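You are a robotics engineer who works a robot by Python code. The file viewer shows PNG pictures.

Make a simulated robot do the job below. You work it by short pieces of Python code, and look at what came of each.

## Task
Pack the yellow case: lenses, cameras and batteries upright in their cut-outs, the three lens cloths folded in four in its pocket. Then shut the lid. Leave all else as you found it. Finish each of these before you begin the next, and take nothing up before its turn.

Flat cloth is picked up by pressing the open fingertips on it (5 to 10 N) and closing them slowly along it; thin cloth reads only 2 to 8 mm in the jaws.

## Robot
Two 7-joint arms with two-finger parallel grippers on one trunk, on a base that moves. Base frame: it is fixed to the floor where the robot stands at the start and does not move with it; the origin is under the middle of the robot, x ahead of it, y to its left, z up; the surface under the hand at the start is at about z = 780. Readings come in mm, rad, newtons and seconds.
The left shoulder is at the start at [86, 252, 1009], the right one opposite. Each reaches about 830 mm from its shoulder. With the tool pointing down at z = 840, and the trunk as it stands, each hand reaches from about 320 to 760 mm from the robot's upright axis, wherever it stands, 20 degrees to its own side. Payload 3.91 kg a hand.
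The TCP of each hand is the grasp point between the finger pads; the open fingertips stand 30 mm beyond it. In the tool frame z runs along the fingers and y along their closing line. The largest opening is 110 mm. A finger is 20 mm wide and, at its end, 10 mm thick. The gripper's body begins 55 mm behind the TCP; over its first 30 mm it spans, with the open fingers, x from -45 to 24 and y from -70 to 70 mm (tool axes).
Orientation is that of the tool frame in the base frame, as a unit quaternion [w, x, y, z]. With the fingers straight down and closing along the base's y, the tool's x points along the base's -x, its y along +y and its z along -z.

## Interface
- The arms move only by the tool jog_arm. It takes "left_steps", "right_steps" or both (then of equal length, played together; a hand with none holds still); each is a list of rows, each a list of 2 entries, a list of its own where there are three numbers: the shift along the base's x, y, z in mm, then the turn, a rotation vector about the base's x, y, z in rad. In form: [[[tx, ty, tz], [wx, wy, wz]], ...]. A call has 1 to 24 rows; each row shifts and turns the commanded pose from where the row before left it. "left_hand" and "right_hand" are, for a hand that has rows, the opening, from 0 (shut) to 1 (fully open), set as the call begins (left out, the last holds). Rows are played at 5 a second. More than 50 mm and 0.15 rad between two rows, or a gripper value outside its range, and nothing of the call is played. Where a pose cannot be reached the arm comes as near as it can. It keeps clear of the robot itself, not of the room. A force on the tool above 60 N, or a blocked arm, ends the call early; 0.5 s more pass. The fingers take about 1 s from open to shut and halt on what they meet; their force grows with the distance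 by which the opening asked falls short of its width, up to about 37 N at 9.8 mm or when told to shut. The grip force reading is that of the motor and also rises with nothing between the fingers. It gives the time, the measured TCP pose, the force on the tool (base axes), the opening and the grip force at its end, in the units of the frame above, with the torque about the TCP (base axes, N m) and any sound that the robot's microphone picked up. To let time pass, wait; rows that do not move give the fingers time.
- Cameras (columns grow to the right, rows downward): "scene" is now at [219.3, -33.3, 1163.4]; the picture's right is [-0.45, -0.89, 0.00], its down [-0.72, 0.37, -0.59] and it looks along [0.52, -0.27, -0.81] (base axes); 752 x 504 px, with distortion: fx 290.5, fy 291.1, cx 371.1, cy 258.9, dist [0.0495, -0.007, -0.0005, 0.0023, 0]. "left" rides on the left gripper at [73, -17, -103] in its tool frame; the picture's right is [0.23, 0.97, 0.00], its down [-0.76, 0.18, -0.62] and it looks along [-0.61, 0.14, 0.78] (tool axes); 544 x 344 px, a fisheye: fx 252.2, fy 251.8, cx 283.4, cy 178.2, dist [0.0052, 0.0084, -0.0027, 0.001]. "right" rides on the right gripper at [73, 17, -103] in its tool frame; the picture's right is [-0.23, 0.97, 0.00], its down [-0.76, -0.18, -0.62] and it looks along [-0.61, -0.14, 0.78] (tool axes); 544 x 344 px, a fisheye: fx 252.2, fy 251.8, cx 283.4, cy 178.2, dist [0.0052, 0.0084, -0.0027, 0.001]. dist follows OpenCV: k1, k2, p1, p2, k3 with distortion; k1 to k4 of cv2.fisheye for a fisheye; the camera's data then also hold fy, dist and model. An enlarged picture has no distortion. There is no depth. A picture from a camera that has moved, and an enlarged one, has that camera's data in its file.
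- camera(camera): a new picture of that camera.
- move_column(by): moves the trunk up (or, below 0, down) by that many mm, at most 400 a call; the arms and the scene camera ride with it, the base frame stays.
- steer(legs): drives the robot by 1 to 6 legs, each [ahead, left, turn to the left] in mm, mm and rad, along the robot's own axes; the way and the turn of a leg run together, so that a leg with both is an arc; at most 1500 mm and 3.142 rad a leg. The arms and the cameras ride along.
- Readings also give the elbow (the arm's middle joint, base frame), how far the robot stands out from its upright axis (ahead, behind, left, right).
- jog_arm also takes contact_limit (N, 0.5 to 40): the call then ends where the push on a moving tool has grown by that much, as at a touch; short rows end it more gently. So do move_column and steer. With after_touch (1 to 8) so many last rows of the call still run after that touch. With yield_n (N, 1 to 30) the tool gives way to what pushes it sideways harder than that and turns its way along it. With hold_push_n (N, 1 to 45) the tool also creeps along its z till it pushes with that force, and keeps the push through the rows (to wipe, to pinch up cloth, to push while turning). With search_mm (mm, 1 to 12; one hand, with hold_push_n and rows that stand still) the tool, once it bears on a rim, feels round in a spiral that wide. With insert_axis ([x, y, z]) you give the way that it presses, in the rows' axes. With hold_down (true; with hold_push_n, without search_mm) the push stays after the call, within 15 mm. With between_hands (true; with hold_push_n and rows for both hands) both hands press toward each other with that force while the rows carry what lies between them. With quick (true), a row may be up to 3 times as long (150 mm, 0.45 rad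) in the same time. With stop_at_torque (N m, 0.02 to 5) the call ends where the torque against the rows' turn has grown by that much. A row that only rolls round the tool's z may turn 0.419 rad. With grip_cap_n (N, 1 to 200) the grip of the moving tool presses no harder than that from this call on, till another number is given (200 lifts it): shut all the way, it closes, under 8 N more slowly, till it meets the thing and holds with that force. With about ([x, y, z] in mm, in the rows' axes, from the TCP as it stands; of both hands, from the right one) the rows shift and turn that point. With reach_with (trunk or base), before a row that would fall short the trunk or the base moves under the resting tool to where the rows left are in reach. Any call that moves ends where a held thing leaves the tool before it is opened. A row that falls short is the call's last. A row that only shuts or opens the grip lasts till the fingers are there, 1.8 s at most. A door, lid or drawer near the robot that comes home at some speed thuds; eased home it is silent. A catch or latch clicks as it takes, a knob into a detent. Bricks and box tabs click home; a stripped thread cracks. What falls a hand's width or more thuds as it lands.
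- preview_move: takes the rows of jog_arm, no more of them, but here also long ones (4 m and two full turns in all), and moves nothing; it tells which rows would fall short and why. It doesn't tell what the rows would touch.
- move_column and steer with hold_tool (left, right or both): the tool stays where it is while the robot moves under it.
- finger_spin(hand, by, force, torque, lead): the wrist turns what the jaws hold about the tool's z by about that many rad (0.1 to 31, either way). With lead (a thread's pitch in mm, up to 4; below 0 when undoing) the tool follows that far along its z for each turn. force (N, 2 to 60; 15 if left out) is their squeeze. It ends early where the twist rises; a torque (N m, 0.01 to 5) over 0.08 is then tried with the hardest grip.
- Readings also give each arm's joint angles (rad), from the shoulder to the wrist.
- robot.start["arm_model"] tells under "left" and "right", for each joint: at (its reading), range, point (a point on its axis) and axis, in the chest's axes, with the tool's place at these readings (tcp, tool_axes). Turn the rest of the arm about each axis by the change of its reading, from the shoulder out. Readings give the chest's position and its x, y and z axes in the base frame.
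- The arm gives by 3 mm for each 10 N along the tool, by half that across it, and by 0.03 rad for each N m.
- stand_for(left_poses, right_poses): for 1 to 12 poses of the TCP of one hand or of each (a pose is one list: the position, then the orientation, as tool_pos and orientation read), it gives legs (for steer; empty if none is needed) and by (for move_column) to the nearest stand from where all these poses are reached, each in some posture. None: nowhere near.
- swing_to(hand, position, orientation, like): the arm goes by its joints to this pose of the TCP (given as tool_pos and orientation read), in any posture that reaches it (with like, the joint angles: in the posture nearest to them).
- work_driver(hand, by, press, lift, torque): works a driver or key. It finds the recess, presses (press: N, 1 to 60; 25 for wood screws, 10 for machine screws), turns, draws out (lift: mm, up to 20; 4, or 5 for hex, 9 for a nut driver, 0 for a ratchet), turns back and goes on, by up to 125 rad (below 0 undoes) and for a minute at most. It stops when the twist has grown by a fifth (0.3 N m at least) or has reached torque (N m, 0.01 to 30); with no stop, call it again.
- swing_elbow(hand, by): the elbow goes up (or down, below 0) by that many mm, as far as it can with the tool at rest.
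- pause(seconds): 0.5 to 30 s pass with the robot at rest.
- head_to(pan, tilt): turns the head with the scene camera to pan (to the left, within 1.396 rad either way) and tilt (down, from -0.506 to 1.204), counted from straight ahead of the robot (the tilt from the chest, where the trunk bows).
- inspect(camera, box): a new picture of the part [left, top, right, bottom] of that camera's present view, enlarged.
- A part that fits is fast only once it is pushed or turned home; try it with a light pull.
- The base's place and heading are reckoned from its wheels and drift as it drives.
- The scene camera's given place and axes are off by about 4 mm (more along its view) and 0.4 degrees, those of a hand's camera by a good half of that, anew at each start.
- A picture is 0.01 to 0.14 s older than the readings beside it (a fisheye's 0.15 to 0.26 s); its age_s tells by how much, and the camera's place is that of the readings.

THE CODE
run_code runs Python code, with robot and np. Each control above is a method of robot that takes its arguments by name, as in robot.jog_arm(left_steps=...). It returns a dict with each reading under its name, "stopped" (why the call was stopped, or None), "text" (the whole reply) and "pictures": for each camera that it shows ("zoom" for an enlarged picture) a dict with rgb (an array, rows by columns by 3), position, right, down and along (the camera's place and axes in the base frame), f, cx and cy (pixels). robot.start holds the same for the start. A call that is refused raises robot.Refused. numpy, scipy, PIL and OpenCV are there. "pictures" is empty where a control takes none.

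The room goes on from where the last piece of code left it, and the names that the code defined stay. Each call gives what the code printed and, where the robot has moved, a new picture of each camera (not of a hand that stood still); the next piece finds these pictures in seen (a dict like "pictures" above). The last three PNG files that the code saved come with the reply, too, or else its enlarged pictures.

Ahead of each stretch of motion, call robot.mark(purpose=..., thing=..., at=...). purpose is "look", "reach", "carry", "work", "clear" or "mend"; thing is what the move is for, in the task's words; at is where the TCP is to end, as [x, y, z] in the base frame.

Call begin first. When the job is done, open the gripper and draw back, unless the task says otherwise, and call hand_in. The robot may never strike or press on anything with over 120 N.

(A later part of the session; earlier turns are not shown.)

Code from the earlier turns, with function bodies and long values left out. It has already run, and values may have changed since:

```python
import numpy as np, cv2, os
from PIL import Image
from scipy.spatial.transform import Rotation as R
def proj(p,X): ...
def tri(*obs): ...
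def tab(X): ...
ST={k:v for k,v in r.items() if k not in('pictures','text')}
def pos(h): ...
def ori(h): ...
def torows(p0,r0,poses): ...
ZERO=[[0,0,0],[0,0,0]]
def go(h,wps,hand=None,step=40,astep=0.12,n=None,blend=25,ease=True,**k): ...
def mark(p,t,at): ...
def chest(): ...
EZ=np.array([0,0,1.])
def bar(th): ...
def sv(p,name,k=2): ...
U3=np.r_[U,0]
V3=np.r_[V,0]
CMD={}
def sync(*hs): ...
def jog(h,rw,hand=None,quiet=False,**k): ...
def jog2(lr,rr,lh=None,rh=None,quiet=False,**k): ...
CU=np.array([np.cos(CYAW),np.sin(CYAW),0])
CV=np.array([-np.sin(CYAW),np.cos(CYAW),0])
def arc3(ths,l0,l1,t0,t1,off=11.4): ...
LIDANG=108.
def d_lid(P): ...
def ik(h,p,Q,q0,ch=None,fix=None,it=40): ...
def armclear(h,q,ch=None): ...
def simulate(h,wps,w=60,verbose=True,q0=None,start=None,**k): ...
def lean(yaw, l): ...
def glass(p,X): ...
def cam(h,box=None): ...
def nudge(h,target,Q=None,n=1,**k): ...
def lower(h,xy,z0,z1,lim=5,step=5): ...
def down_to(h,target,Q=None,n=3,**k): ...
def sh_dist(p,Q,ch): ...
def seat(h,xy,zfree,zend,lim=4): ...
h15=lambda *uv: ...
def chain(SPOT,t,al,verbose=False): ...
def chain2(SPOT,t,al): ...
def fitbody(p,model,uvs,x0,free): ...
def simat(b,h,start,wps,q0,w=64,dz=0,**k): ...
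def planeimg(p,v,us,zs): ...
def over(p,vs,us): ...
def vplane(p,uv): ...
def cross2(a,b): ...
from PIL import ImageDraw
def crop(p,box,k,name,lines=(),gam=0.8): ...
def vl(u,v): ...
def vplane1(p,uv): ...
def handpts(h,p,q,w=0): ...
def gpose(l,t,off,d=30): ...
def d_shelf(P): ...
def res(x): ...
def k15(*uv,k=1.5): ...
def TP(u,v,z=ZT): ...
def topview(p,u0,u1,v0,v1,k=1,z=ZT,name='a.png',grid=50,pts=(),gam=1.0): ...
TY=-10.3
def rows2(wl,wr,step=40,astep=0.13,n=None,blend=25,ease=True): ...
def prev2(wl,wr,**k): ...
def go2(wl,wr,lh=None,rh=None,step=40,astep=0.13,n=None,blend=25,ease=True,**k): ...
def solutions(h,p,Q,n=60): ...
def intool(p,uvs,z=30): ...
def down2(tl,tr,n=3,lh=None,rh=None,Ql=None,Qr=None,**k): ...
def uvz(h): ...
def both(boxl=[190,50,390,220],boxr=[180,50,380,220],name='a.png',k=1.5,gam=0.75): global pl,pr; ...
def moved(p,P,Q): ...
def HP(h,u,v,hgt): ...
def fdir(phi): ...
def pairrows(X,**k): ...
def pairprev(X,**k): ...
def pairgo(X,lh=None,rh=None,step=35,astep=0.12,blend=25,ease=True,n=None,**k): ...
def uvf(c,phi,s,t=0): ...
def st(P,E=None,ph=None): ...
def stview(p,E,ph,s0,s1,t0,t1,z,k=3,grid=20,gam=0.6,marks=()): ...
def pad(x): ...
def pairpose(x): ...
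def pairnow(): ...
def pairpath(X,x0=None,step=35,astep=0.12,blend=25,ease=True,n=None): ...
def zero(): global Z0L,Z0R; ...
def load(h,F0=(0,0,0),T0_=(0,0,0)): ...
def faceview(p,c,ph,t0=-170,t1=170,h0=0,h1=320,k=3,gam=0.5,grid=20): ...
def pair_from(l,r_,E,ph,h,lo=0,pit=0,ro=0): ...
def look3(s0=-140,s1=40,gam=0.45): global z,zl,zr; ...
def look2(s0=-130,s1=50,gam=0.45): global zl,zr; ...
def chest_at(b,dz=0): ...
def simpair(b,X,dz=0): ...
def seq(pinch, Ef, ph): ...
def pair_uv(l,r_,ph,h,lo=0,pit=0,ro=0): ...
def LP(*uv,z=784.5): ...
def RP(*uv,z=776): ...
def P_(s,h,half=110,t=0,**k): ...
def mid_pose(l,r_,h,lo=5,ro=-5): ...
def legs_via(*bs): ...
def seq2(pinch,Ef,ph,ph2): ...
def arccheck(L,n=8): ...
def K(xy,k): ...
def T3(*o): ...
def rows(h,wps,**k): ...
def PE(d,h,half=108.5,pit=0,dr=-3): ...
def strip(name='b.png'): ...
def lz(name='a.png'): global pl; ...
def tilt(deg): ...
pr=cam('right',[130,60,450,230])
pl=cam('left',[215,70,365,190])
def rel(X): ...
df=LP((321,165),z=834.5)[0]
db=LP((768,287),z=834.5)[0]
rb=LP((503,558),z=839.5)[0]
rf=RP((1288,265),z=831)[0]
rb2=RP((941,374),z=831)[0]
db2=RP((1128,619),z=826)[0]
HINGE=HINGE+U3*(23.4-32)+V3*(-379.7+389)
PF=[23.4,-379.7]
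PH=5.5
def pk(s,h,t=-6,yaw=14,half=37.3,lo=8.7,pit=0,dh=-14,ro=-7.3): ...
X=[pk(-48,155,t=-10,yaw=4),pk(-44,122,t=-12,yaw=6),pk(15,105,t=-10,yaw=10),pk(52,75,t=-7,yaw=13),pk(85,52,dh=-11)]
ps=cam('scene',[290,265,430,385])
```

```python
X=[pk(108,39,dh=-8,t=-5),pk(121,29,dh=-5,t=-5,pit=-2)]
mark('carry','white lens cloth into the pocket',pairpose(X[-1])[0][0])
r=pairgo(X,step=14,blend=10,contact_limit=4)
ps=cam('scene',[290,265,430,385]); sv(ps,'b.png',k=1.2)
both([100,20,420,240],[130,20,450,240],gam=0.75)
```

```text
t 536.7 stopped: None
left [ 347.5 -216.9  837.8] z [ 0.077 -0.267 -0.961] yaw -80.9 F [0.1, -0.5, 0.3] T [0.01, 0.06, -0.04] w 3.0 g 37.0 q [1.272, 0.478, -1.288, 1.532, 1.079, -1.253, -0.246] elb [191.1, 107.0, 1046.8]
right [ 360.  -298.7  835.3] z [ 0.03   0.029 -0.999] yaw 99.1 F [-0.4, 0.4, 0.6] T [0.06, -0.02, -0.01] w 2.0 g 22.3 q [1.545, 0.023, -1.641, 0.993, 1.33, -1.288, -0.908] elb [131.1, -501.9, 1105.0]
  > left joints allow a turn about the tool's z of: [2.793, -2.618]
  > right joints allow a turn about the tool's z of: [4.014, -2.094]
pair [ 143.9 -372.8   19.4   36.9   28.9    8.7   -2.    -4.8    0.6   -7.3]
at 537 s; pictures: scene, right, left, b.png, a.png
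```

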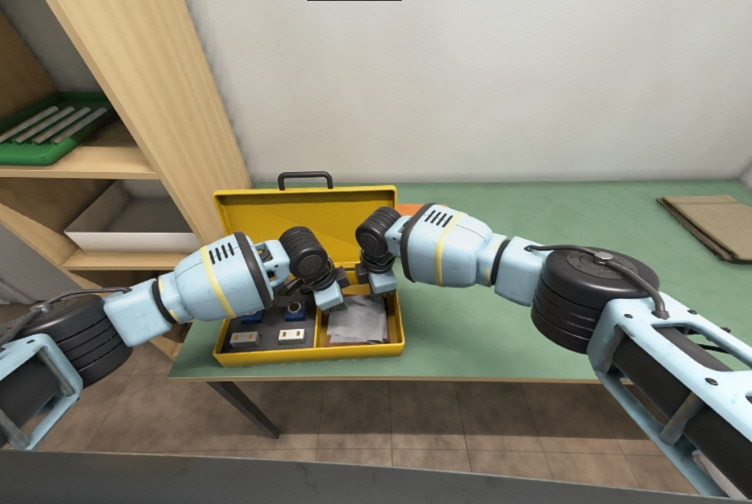

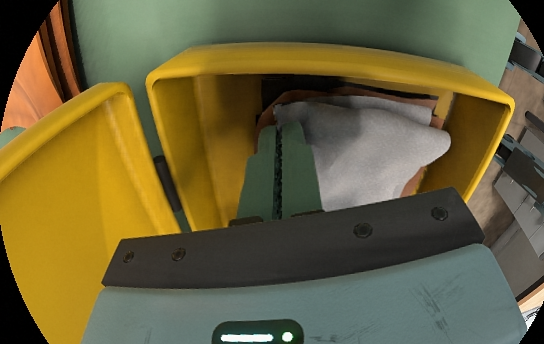

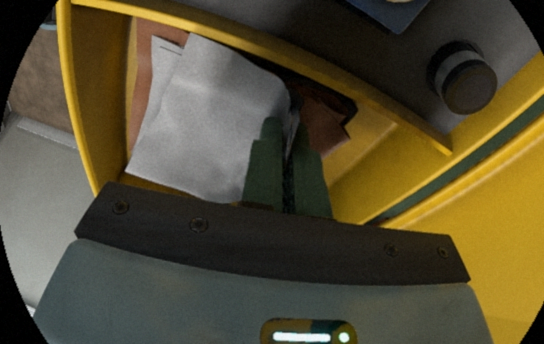

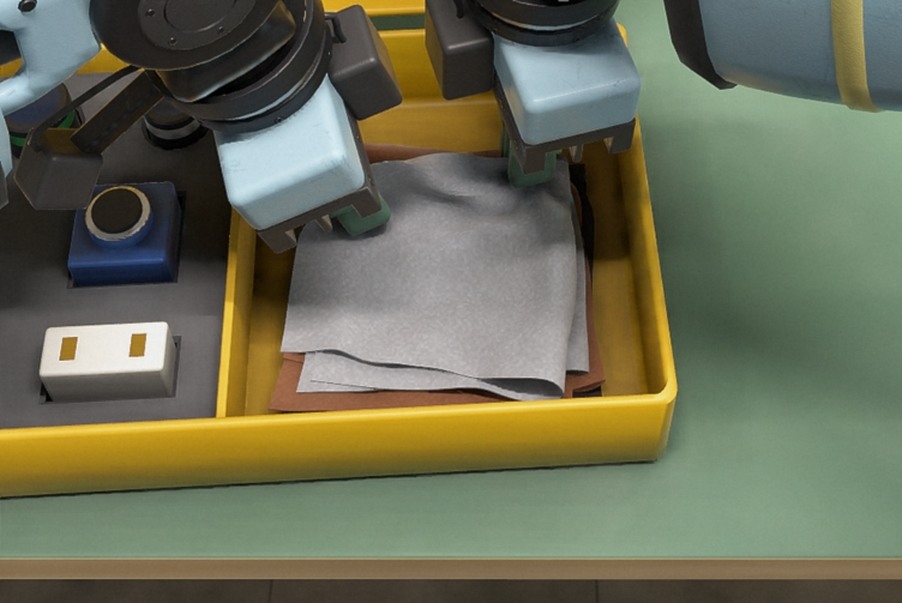

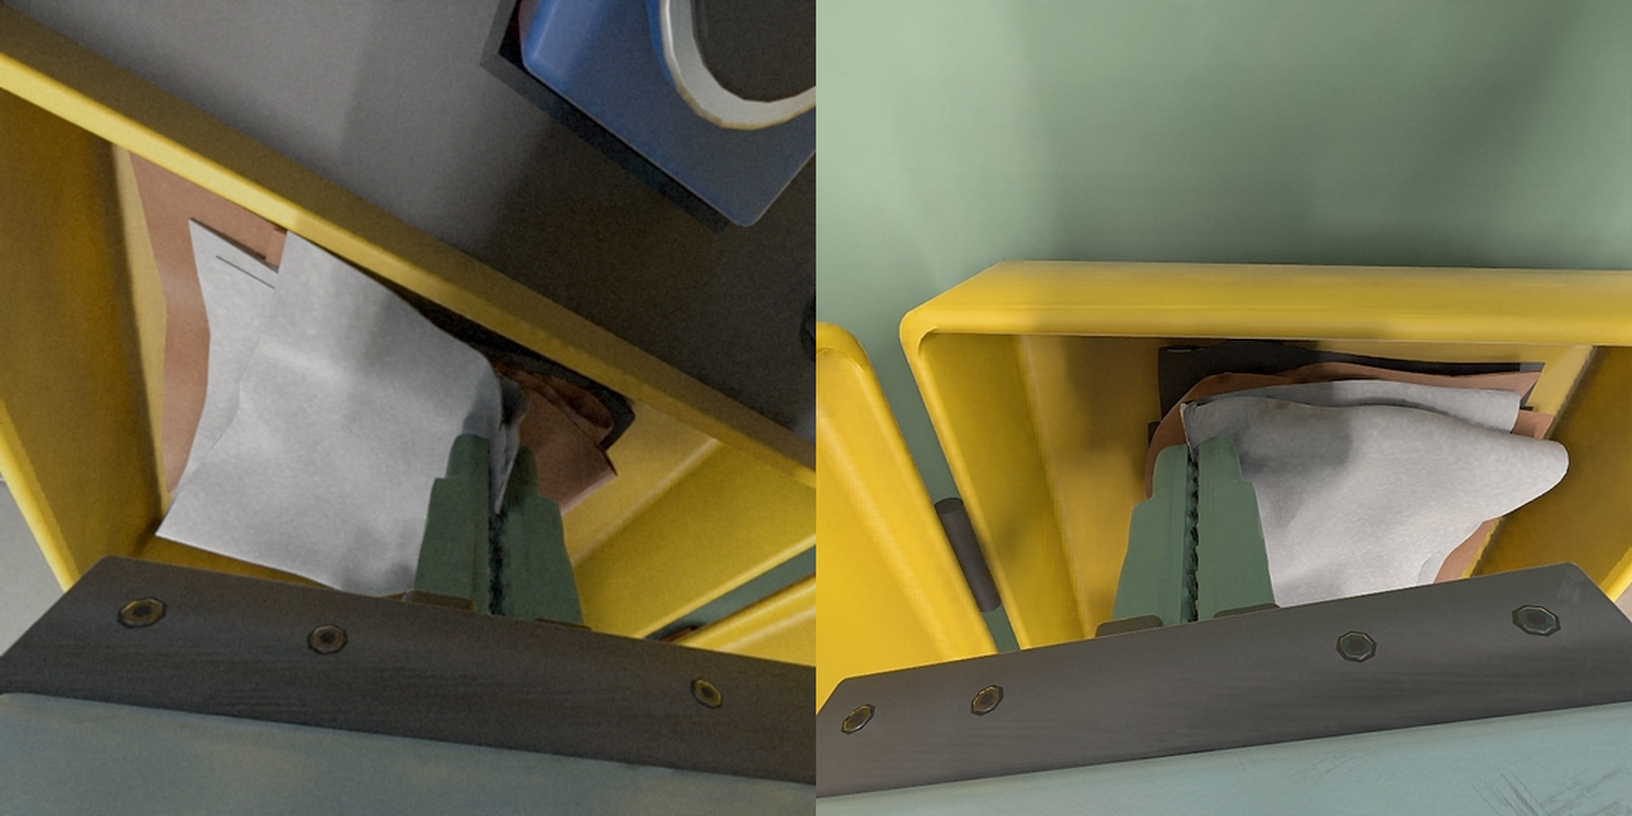

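```python
X=[pk(125,30,dh=-3,t=-5,yaw=12,pit=-3),pk(138,32,dh=0,t=-3,yaw=6,pit=-7,half=39),pk(151,33,dh=2,t=0,yaw=0,pit=-12,half=42)]
for x in X:
    out=[]
    for h,(p,Q) in zip(('left','right'),pairpose(x)):
        Hp=handpts(h,p,Q,22); S=st(Hp,PF,PH); low=Hp[:,2]<779+62
        out+=[round(d_lid(Hp).min()),(S[low].max(0).round(),S[low].min(0).round())]
    print(np.round(x[:5]),out)
mark('work','white lens cloth: lay its fold flat',pairpose(X[-1])[0][0])
r=pairgo(X,lh=22/110,rh=22/110,n=8,blend=6,contact_limit=8)
ps=cam('scene',[290,265,430,385]); sv(ps,'b.png',k=1.2)
both([100,20,420,240],[130,20,450,240],gam=0.75)
```

```text
[ 148. -373.   18.   37.   30.] [36, (array([142.,  52.]), array([87., 18.])), 14, (array([159., -27.]), array([104., -58.]))]
[ 161. -369.   12.   39.   32.] [29, (array([155.,  54.]), array([104.,  24.])), 14, (array([166., -30.]), array([112., -55.]))]
[ 174. -365.    6.   42.   33.] [17, (array([172.,  58.]), array([120.,  32.])), 16, (array([172., -32.]), array([120., -53.]))]
t 539.0 stopped: None
left [ 384.4 -208.8  844.3] z [ 0.178 -0.29  -0.94 ] yaw -94.6 F [0.3, 0.5, 0.7] T [-0.03, 0.06, -0.02] w 22.0 g 0.0 q [1.325, 0.499, -1.332, 1.484, 1.058, -1.145, -0.536] elb [197.0, 112.1, 1060.8]
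right [ 376.3 -300.8  834.9] z [ 0.211  0.005 -0.977] yaw 85.1 F [-0.1, -0.1, -0.1] T [0.01, -0.01, 0.01] w 22.0 g 0.1 q [1.553, 0.059, -1.691, 1.1, 1.166, -1.175, -0.531] elb [130.1, -515.1, 1107.0]
  > left joints allow a turn about the tool's z of: [2.618, -2.793]
  > right joints allow a turn about the tool's z of: [4.014, -2.443]
pair [ 173.9 -365.1    5.7   41.7   32.6    8.6  -12.1    2.     0.5   -7.4]
at 539 s; pictures: scene, right, left, b.png, a.png
```

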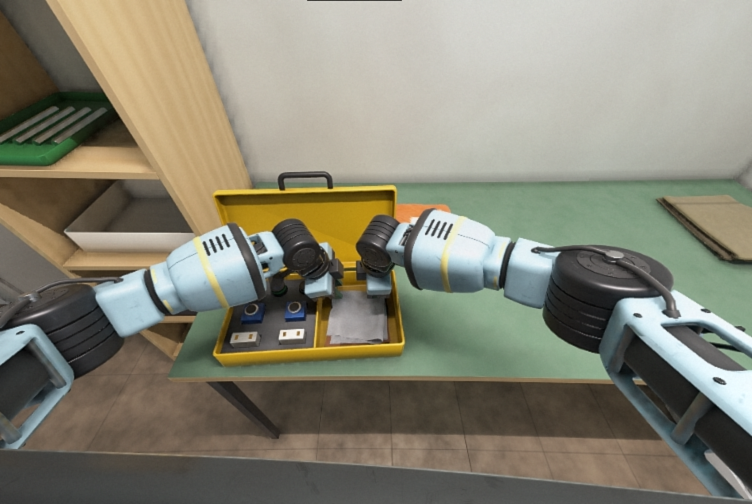

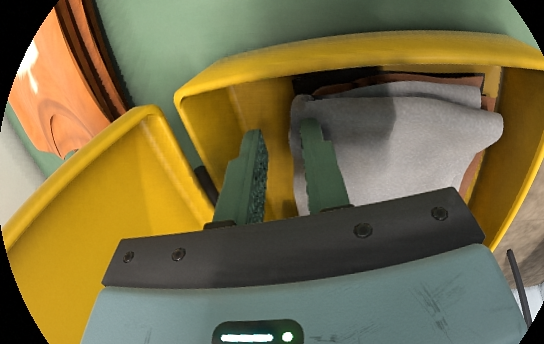

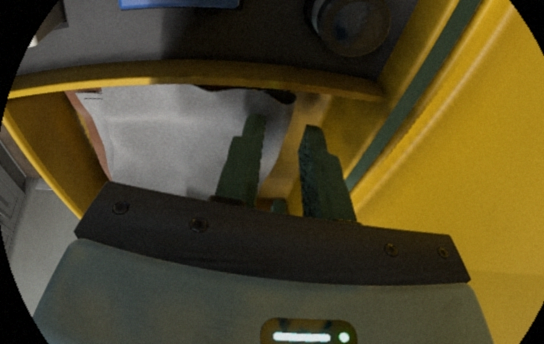

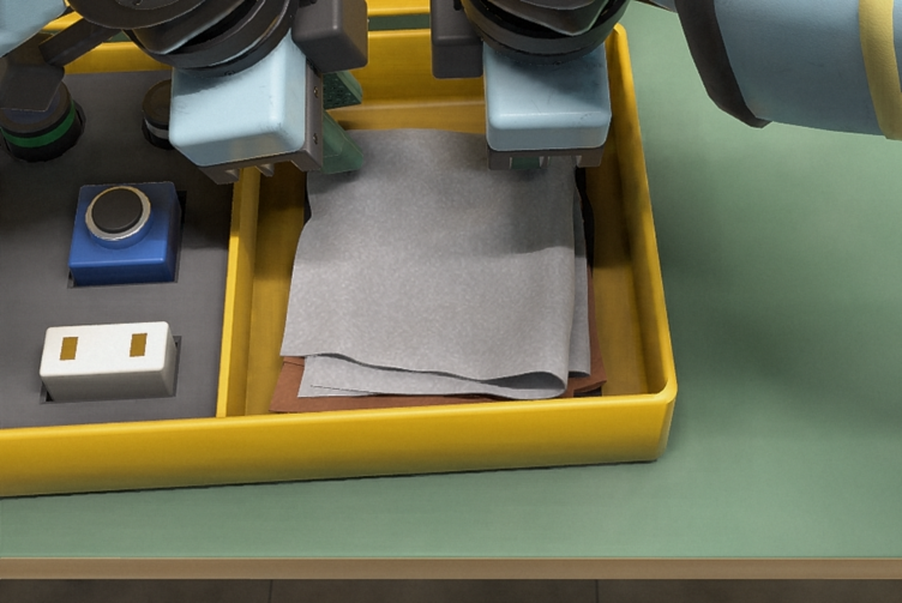

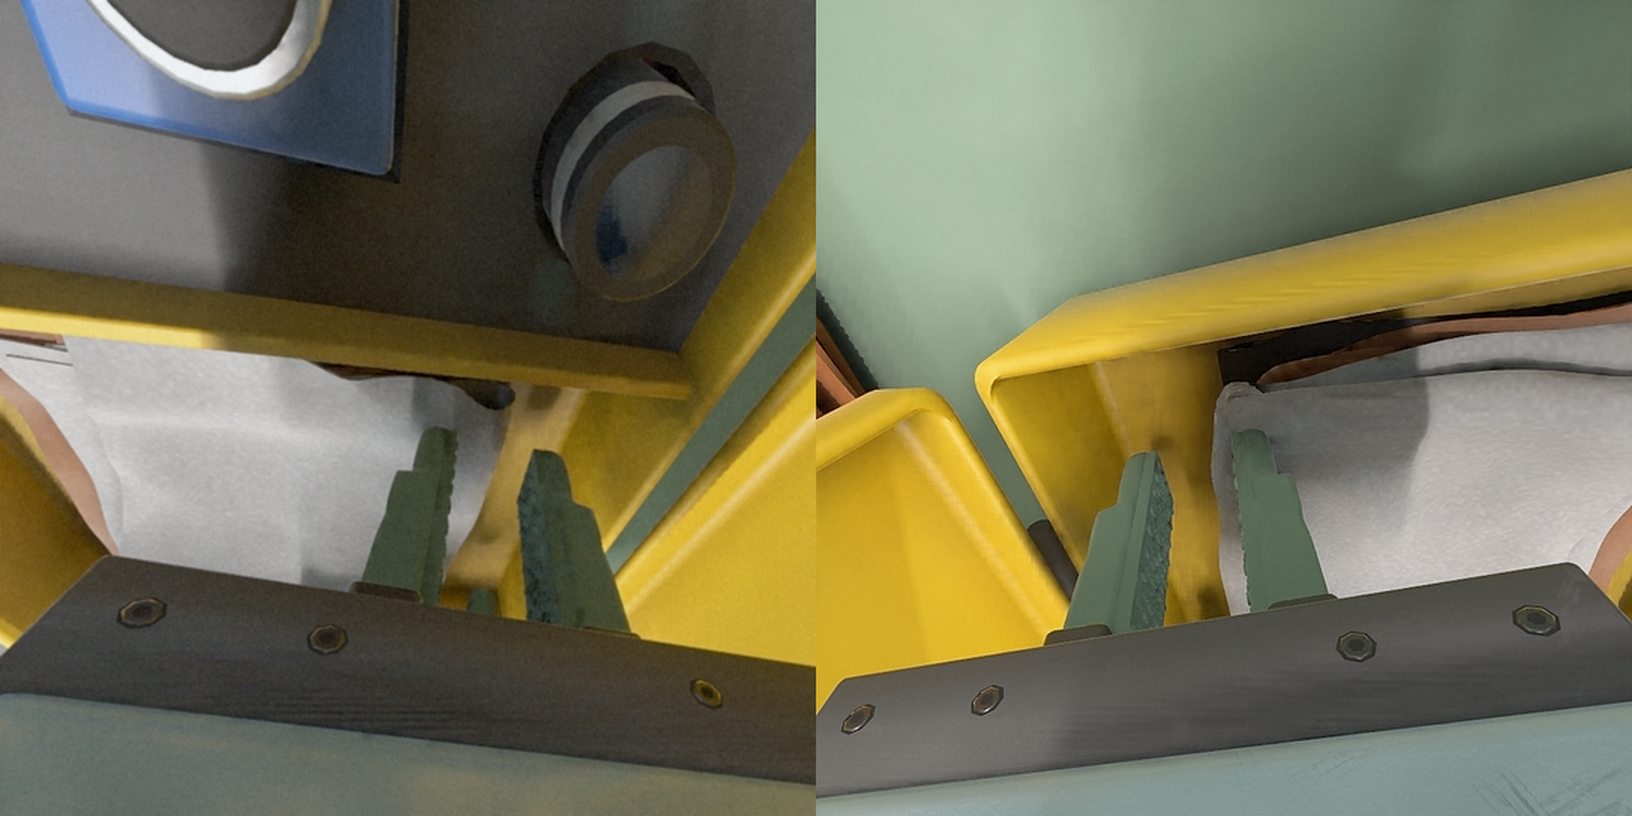

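```python
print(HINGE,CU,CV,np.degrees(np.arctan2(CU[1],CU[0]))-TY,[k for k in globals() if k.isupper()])
pH=cam('scene',[205,160,410,215]); sv(pH,'a.png',k=2)
```

```text
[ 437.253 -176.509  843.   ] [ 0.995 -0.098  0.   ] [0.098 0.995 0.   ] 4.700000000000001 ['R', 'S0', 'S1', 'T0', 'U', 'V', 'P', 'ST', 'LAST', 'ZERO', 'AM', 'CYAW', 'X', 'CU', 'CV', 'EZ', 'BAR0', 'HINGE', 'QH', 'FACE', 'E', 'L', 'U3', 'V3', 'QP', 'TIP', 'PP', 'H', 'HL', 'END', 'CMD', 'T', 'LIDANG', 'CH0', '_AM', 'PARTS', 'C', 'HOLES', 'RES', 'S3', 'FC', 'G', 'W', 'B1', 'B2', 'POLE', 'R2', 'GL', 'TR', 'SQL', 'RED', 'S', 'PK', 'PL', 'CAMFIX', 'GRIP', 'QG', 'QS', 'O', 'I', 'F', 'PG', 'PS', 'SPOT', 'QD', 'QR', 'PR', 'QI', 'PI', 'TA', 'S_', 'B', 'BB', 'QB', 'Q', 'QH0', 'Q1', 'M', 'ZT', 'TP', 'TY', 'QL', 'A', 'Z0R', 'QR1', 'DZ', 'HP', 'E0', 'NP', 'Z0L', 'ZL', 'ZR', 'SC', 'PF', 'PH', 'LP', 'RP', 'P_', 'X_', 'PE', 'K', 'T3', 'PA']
at 539 s; pictures: a.png
```

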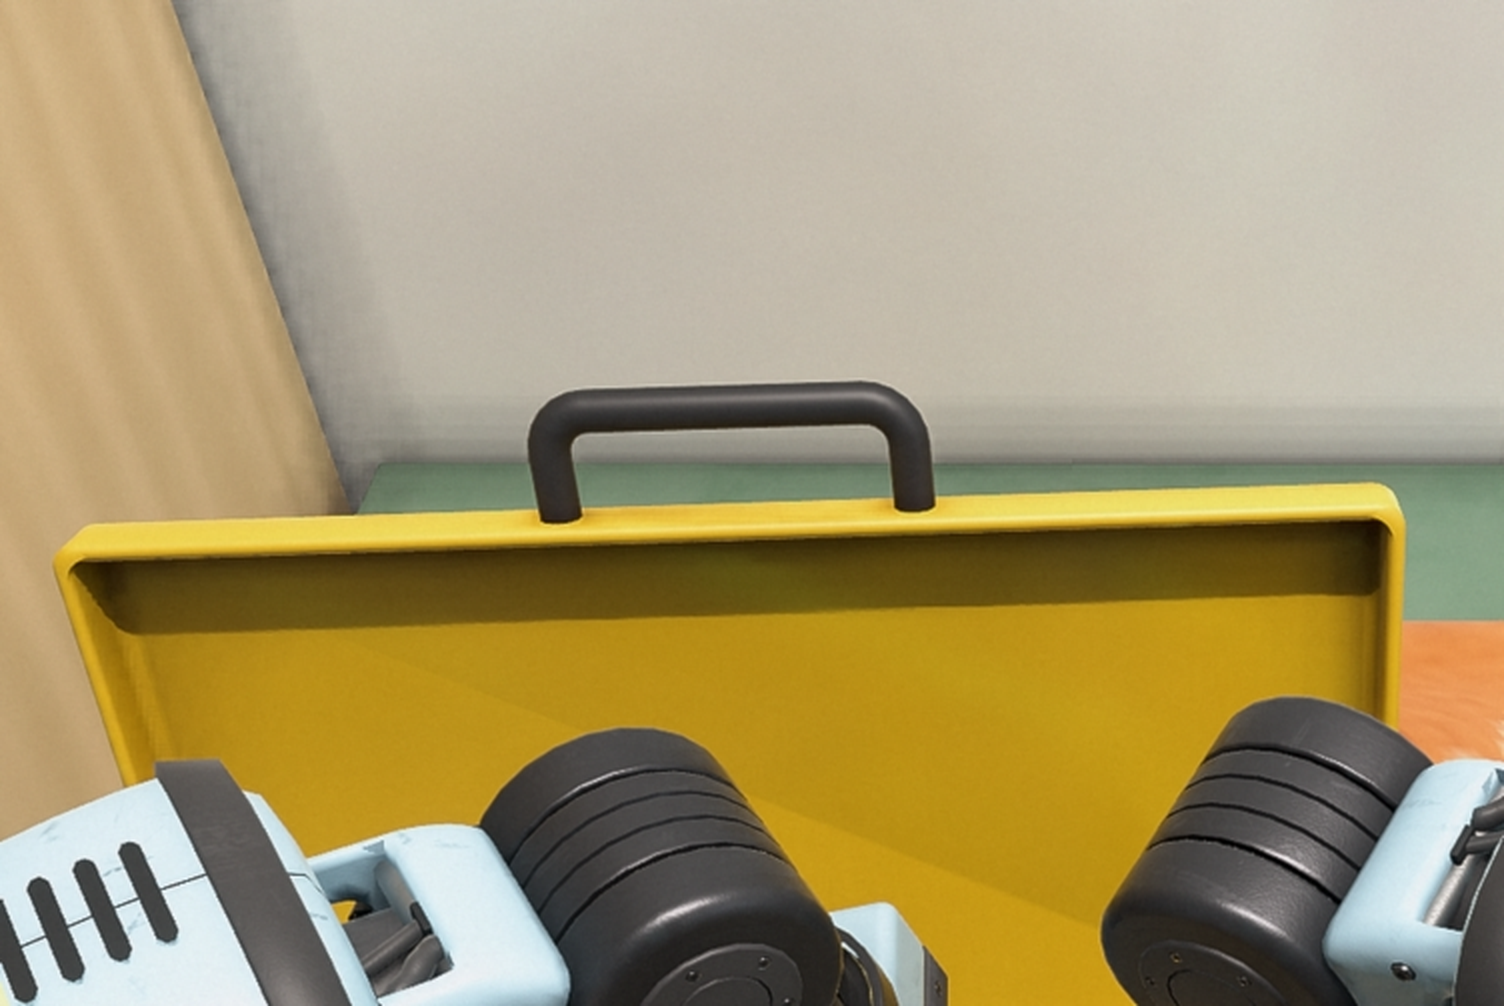

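```python
CU=fdir(PH); CV=fdir(PH+90); BAR0=HINGE-CU*228+EZ*7; QH=lean(TY+PH-90,0)
print(LIDANG,bar(LIDANG),tab(bar(LIDANG)[None,:2]),proj(pH,bar(LIDANG)[None])*2,proj(pH,np.array([bar(LIDANG)+CV*50,bar(LIDANG)-CV*50]))*2)
G=arc3([LIDANG],30,30,0,1)[0]; PRE=(G[0]-G[1].apply([0,0,62]),G[1])
sync()
pl0,ql0=CMD['left']; pr0,qr0=CMD['right']
wl=[(pl0+EZ*55-CU*14,ql0),(TP(*uvf(PF,PH,135,75),1010),R.from_rotvec(-CV*np.radians(24))*lean(TY+PH-90,-6)),PRE]
simulate('left',wl,w=40)
o=simulate('left',wl+[G]+arc3(range(100,-1,-10),30,5,100,20),w=12,verbose=False)
print(all(x[1] for x in o),min(x[3] for x in o),[np.round(x[7],2).tolist() for x in o[9::4]],o[-1][7].round(2),o[-1][6].round())
wr=[(pr0+EZ*55-CU*14,qr0),(TP(*uvf(PF,PH,90,-100),960),lean(TY+PH+90,0)),(TP(10,-600,975),lean(TY+90,0))]
simulate('right',wr,w=22)
```

```text
108.0 [ 514.096 -182.962 1057.678] [[ 286.103 -267.314]] [[765.034 384.455]] [[583.923 389.994]
 [945.041 378.949]]
ok True arm-lid 98 arm-shelf 228 hand-lid 16 hand-shelf 225 end elbow [ 241.   90. 1206.] end clear [194. 228.] [ 1.82  0.45 -1.27  1.46  1.03 -1.58 -0.55]
True 220.38019878338008 [[1.77, 0.43, -1.29, 1.37, 0.99, -1.49, -0.58], [1.71, 0.56, -1.26, 1.82, 1.12, -1.72, -0.31], [1.52, 0.62, -1.31, 2.13, 1.19, -1.76, -0.05], [1.3, 0.63, -1.47, 2.09, 0.96, -1.58, -0.03]] [ 1.3   0.63 -1.47  2.09  0.96 -1.58 -0.03] [ 183.  152. 1061.]
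ok True arm-lid 99 arm-shelf 423 hand-lid 25 hand-shelf 392 end elbow [  24. -725. 1180.] end clear [289. 638.] [ 1.74  0.8  -1.57  2.11  1.44 -1.53 -0.27]
at 539 s; pictures: none, as the robot has not moved
```

```python
a,b=rows2(wl,wr,40,0.13,None,25,True); print(len(a),robot.preview_move(left_steps=a,right_steps=b)['text'])
mark('clear','white lens cloth',wl[0][0])
r=jog2(a[:3],b[:3],quiet=True)
mark('reach','lid of the yellow case',PRE[0])
r=jog2(a[3:],b[3:],lh=40/110)
ps=cam('scene',[205,270,415,375]); sv(ps,'b.png',k=2)
pl=cam('left',[170,10,420,220]); sv((255*(pl['rgb']/255.)**0.75).astype(np.uint8),'a.png',k=2)
```

```text
10 every row is in reach
t 542.1 stopped: None
left [ 477.4 -179.6 1122.3] z [ 0.491 -0.047 -0.87 ] yaw -95.3 F [-0.3, 0.5, 0.4] T [-0.05, 0.0, -0.02] w 40.0 g 0.2 q [1.81, 0.454, -1.248, 1.456, 1.028, -1.59, -0.564] elb [241.1, 88.8, 1203.9]
right [ 182.1 -461.5  975.8] z [ 0.002  0.001 -1.   ] yaw 79.9 F [-0.3, 0.0, -0.4] T [0.01, -0.04, 0.0] w 22.0 g 0.0 q [1.735, 0.799, -1.566, 2.112, 1.44, -1.539, -0.269] elb [22.9, -726.3, 1179.1]
  > left joints allow a turn about the tool's z of: [2.443, -4.538]
  > right joints allow a turn about the tool's z of: [3.316, -2.618]
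at 542 s; pictures: scene, right, left, b.png, a.png
```

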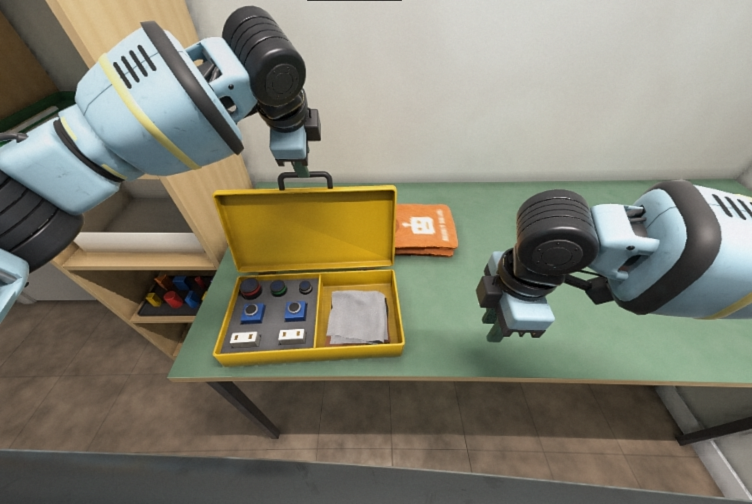

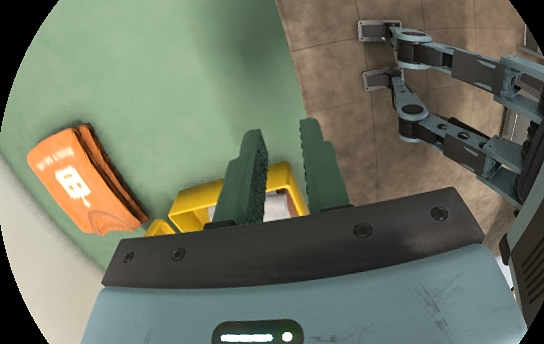

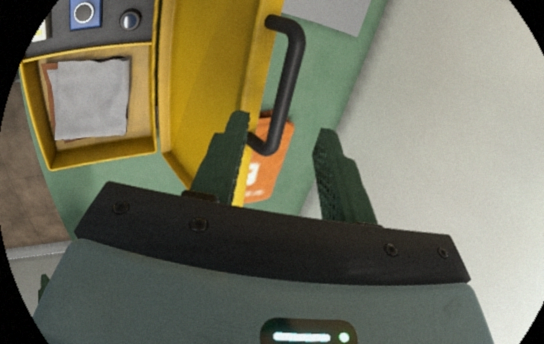

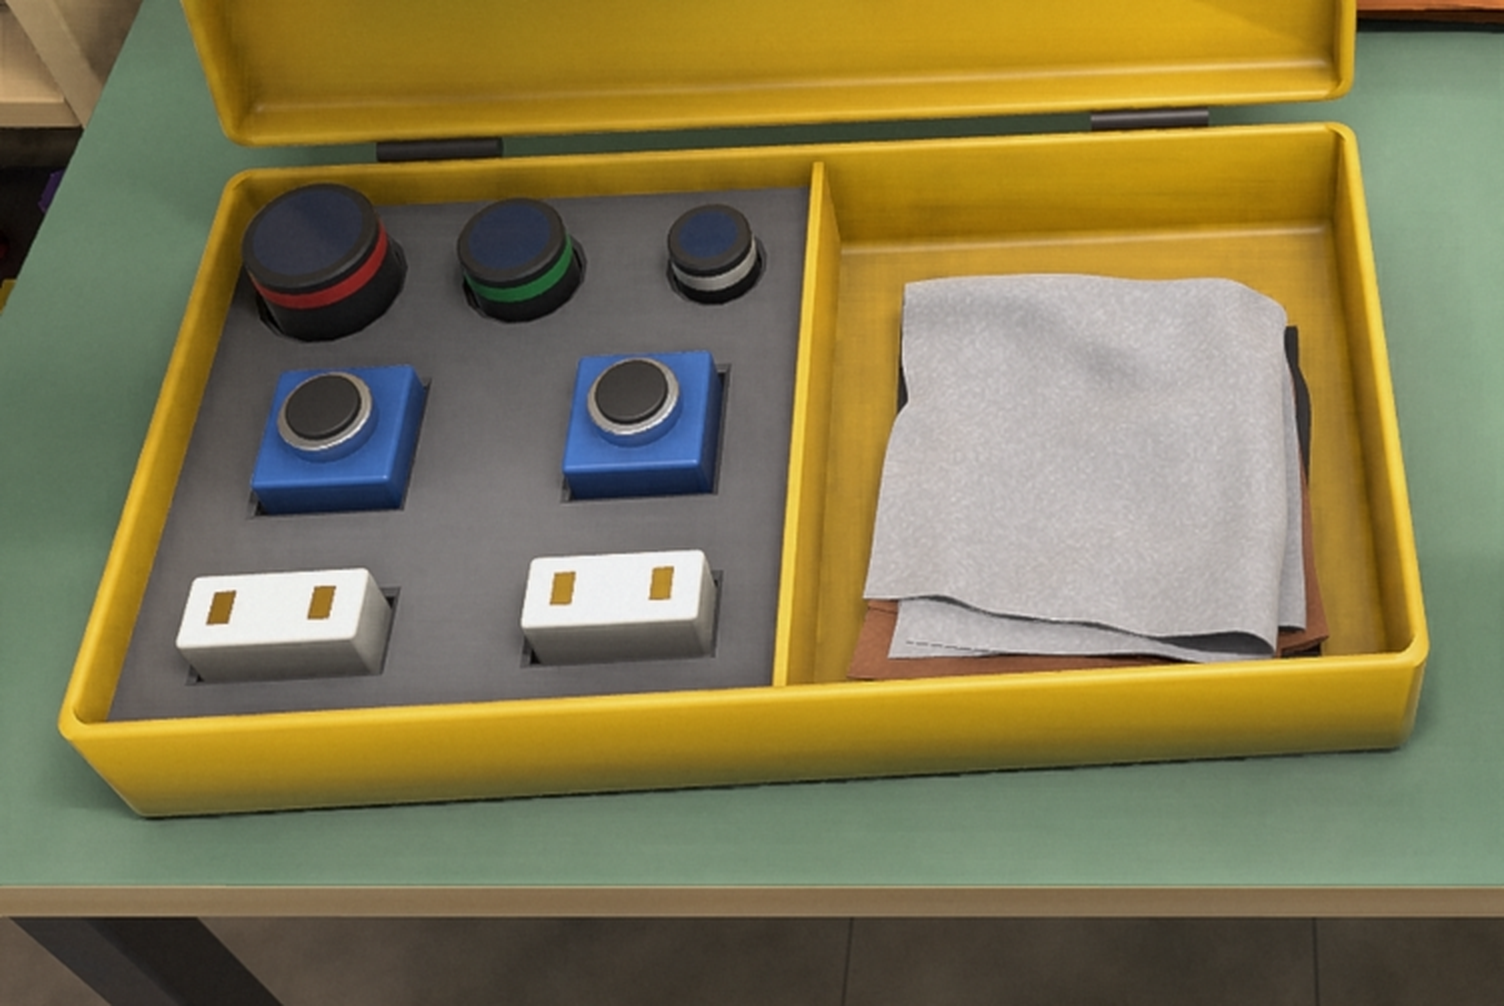

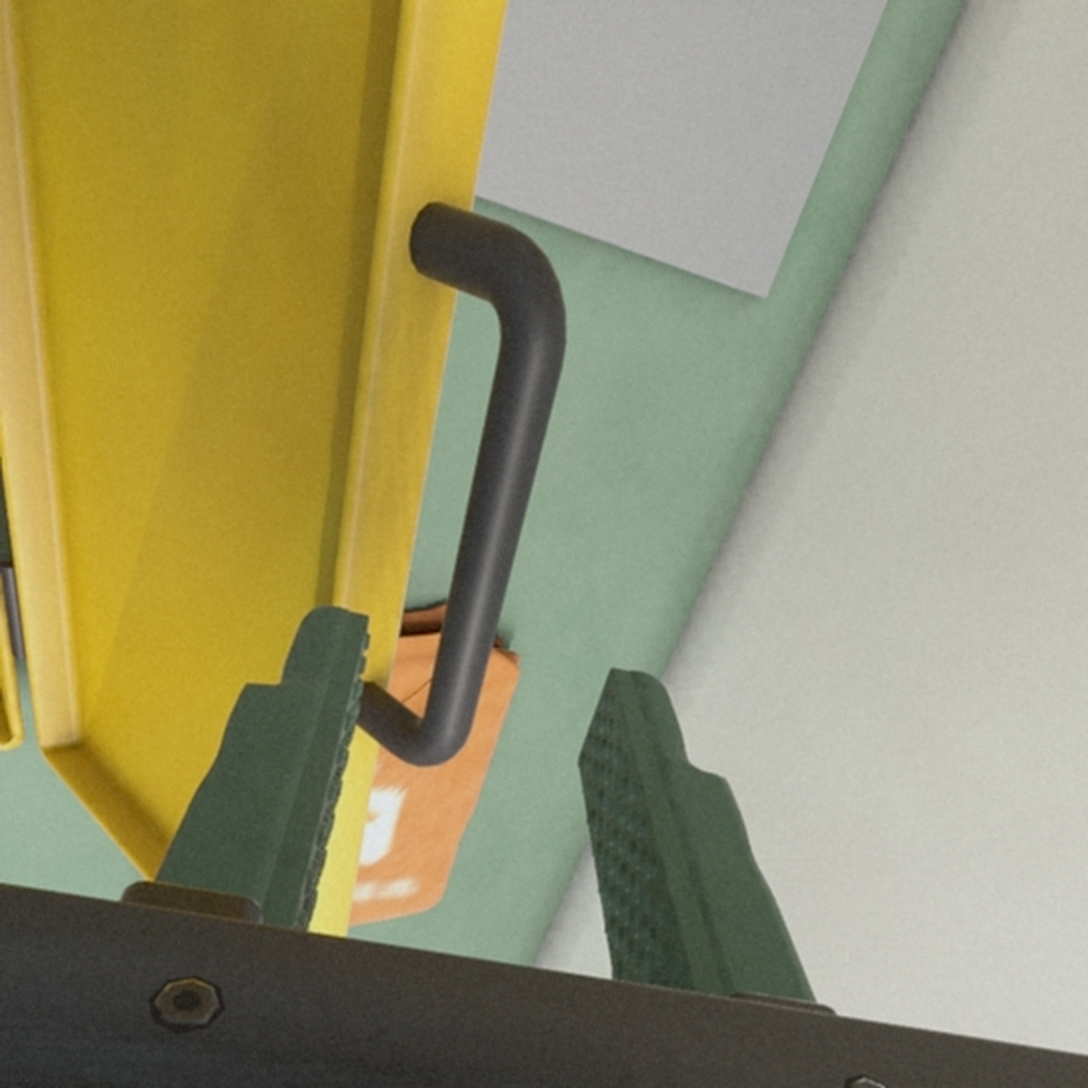

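```python
A_,e1=tri((pH,K((553,412),2)),(pl,K((535,275),2))); B_,e2=tri((pH,K((910,402),2)),(pl,K((440,748),2)))
print(A_,e1,B_,e2,np.linalg.norm(A_-B_),(A_+B_)/2,bar(108))
q=ori('left'); print('tool frame',q.inv().apply((A_+B_)/2-pos('left')),q.inv().apply(bar(108)-pos('left')))
im=Image.fromarray((255*(pl['rgb']/255.)**0.75).astype(np.uint8)).resize((1088,1088)); d=ImageDraw.Draw(im)
for P3,c in [(np.array([bar(108)+CV*t for t in(-50,0,50)]),'red'),(np.array([A_,(A_+B_)/2,B_]),'cyan')]:
    for x,y in proj(pl,P3)*2: d.ellipse([x-5,y-5,x+5,y+5],outline=c)
im.save('a.png')
pz=cam('left',[15,35,165,175]); sv((255*(pz['rgb']/255.)**0.8).astype(np.uint8),'b.png',k=1.8)
```

```text
[ 515.7 -124.5 1053.9] [0.8, 0.8] [ 507.7 -223.5 1055.3] [2.3, 2.3] 99.33257270402292 [ 511.7 -174.  1054.6] [ 514.096 -182.962 1057.678]
tool frame [ 8.881 -4.127 75.467] [ 0.173  0.18  74.39 ]
at 542 s; pictures: a.png, b.png
```

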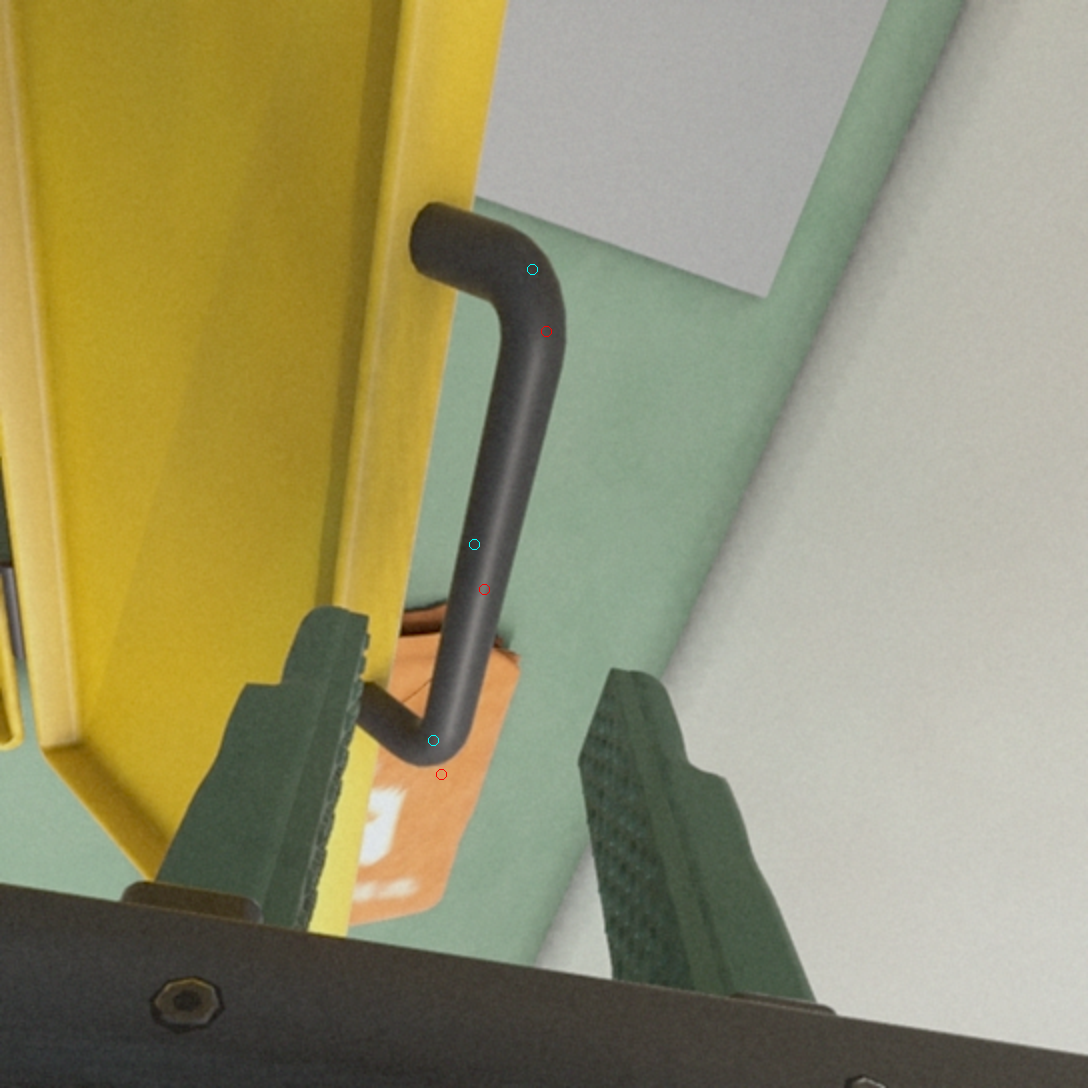

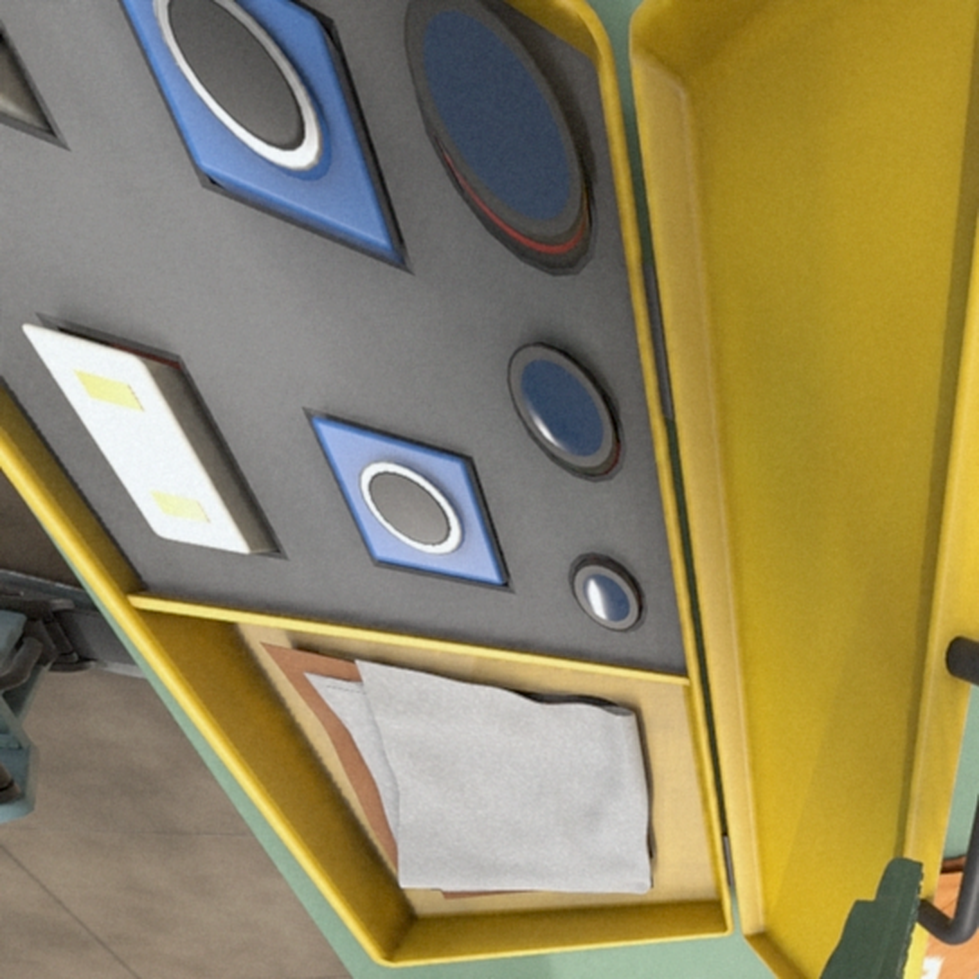

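```python
bm=pos('left')+q.apply([8,-2.8,75.3]); dlt=bm-bar(108); print(dlt)
HINGE=HINGE+dlt; BAR0=BAR0+dlt
sync('left')
G=arc3([108],22,22,0,1,off=16)[0]
wl=[(G[0]-G[1].apply([0,0,28]),G[1]),G]
mark('reach','lid of the yellow case',G[0])
r=go('left',wl,hand=27/110,step=18,blend=8,contact_limit=4)
pl=cam('left',[190,40,390,220]); sv((255*(pl['rgb']/255.)**0.75).astype(np.uint8),'a.png',k=1.6)
```

```text
[-1.41   7.988 -2.277]
t 545.0 stopped: None
left [ 506.6 -175.1 1070.3] z [ 0.382 -0.023 -0.924] yaw -94.5 F [0.1, 0.2, 2.8] T [-0.02, 0.02, -0.01] w 27.0 g 0.0 q [1.758, 0.379, -1.258, 1.213, 1.061, -1.541, -0.689] elb [243.1, 65.1, 1187.0]
  > left joints allow a turn about the tool's z of: [2.269, -4.538]
at 545 s; pictures: scene, left, a.png
```

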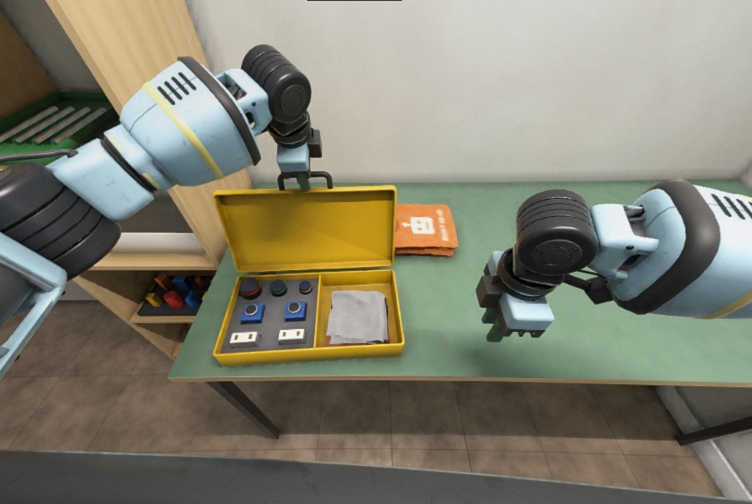

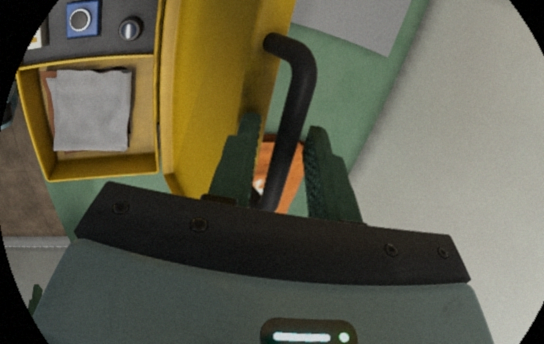

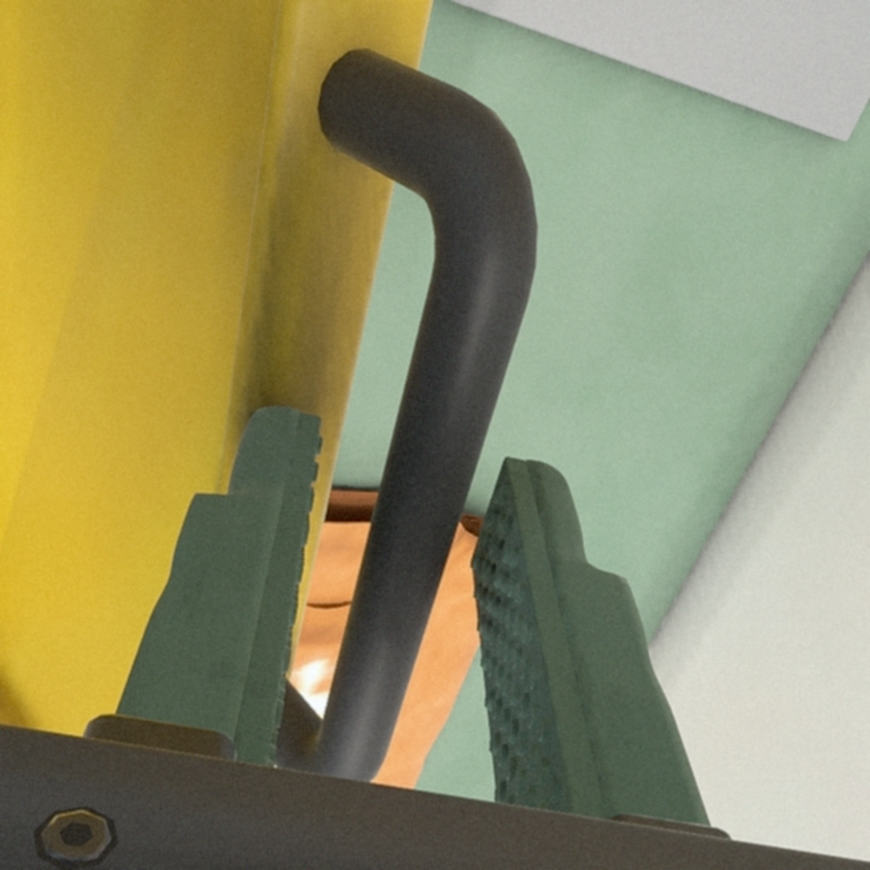

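```python
mark('work','lid of the yellow case',arc3([55],22,4,100,25,off=16)[0][0])
r=jog('left',[ZERO]*2,hand=0,grip_cap_n=12)
W=arc3([106,100,92,84,76,68,60,55],22,4,100,25,off=16)
rw=torows(*CMD['left'],W)
print(robot.preview_move(left_steps=rw)['text'])
if 7<ST['left_gripper_width']<14: r=jog('left',rw)
pl=cam('left',[190,40,390,220]); sv((255*(pl['rgb']/255.)**0.75).astype(np.uint8),'a.png',k=1.3)
```

```text
t 546.8 stopped: None
left [ 507.2 -174.6 1069.5] z [ 0.381 -0.026 -0.924] yaw -95.0 F [0.3, 0.3, 0.7] T [-0.01, 0.0, -0.12] w 11.8 g 13.3 q [1.773, 0.384, -1.285, 1.213, 1.086, -1.525, -0.693] elb [244.1, 66.1, 1190.0]
  > left joints allow a turn about the tool's z of: [2.269, -4.538]
every row is in reach
t 548.9 stopped: None
left [ 308.1 -157.7 1046.3] z [ 0.204 -0.012 -0.979] yaw -94.4 F [0.4, 0.9, 1.0] T [-0.04, 0.0, 0.02] w 11.8 g 13.2 q [1.696, 0.621, -1.307, 1.976, 1.293, -1.745, -0.171] elb [223.1, 144.0, 1172.0]
  > left joints allow a turn about the tool's z of: [2.793, -3.142]
at 549 s; pictures: scene, left, a.png
```

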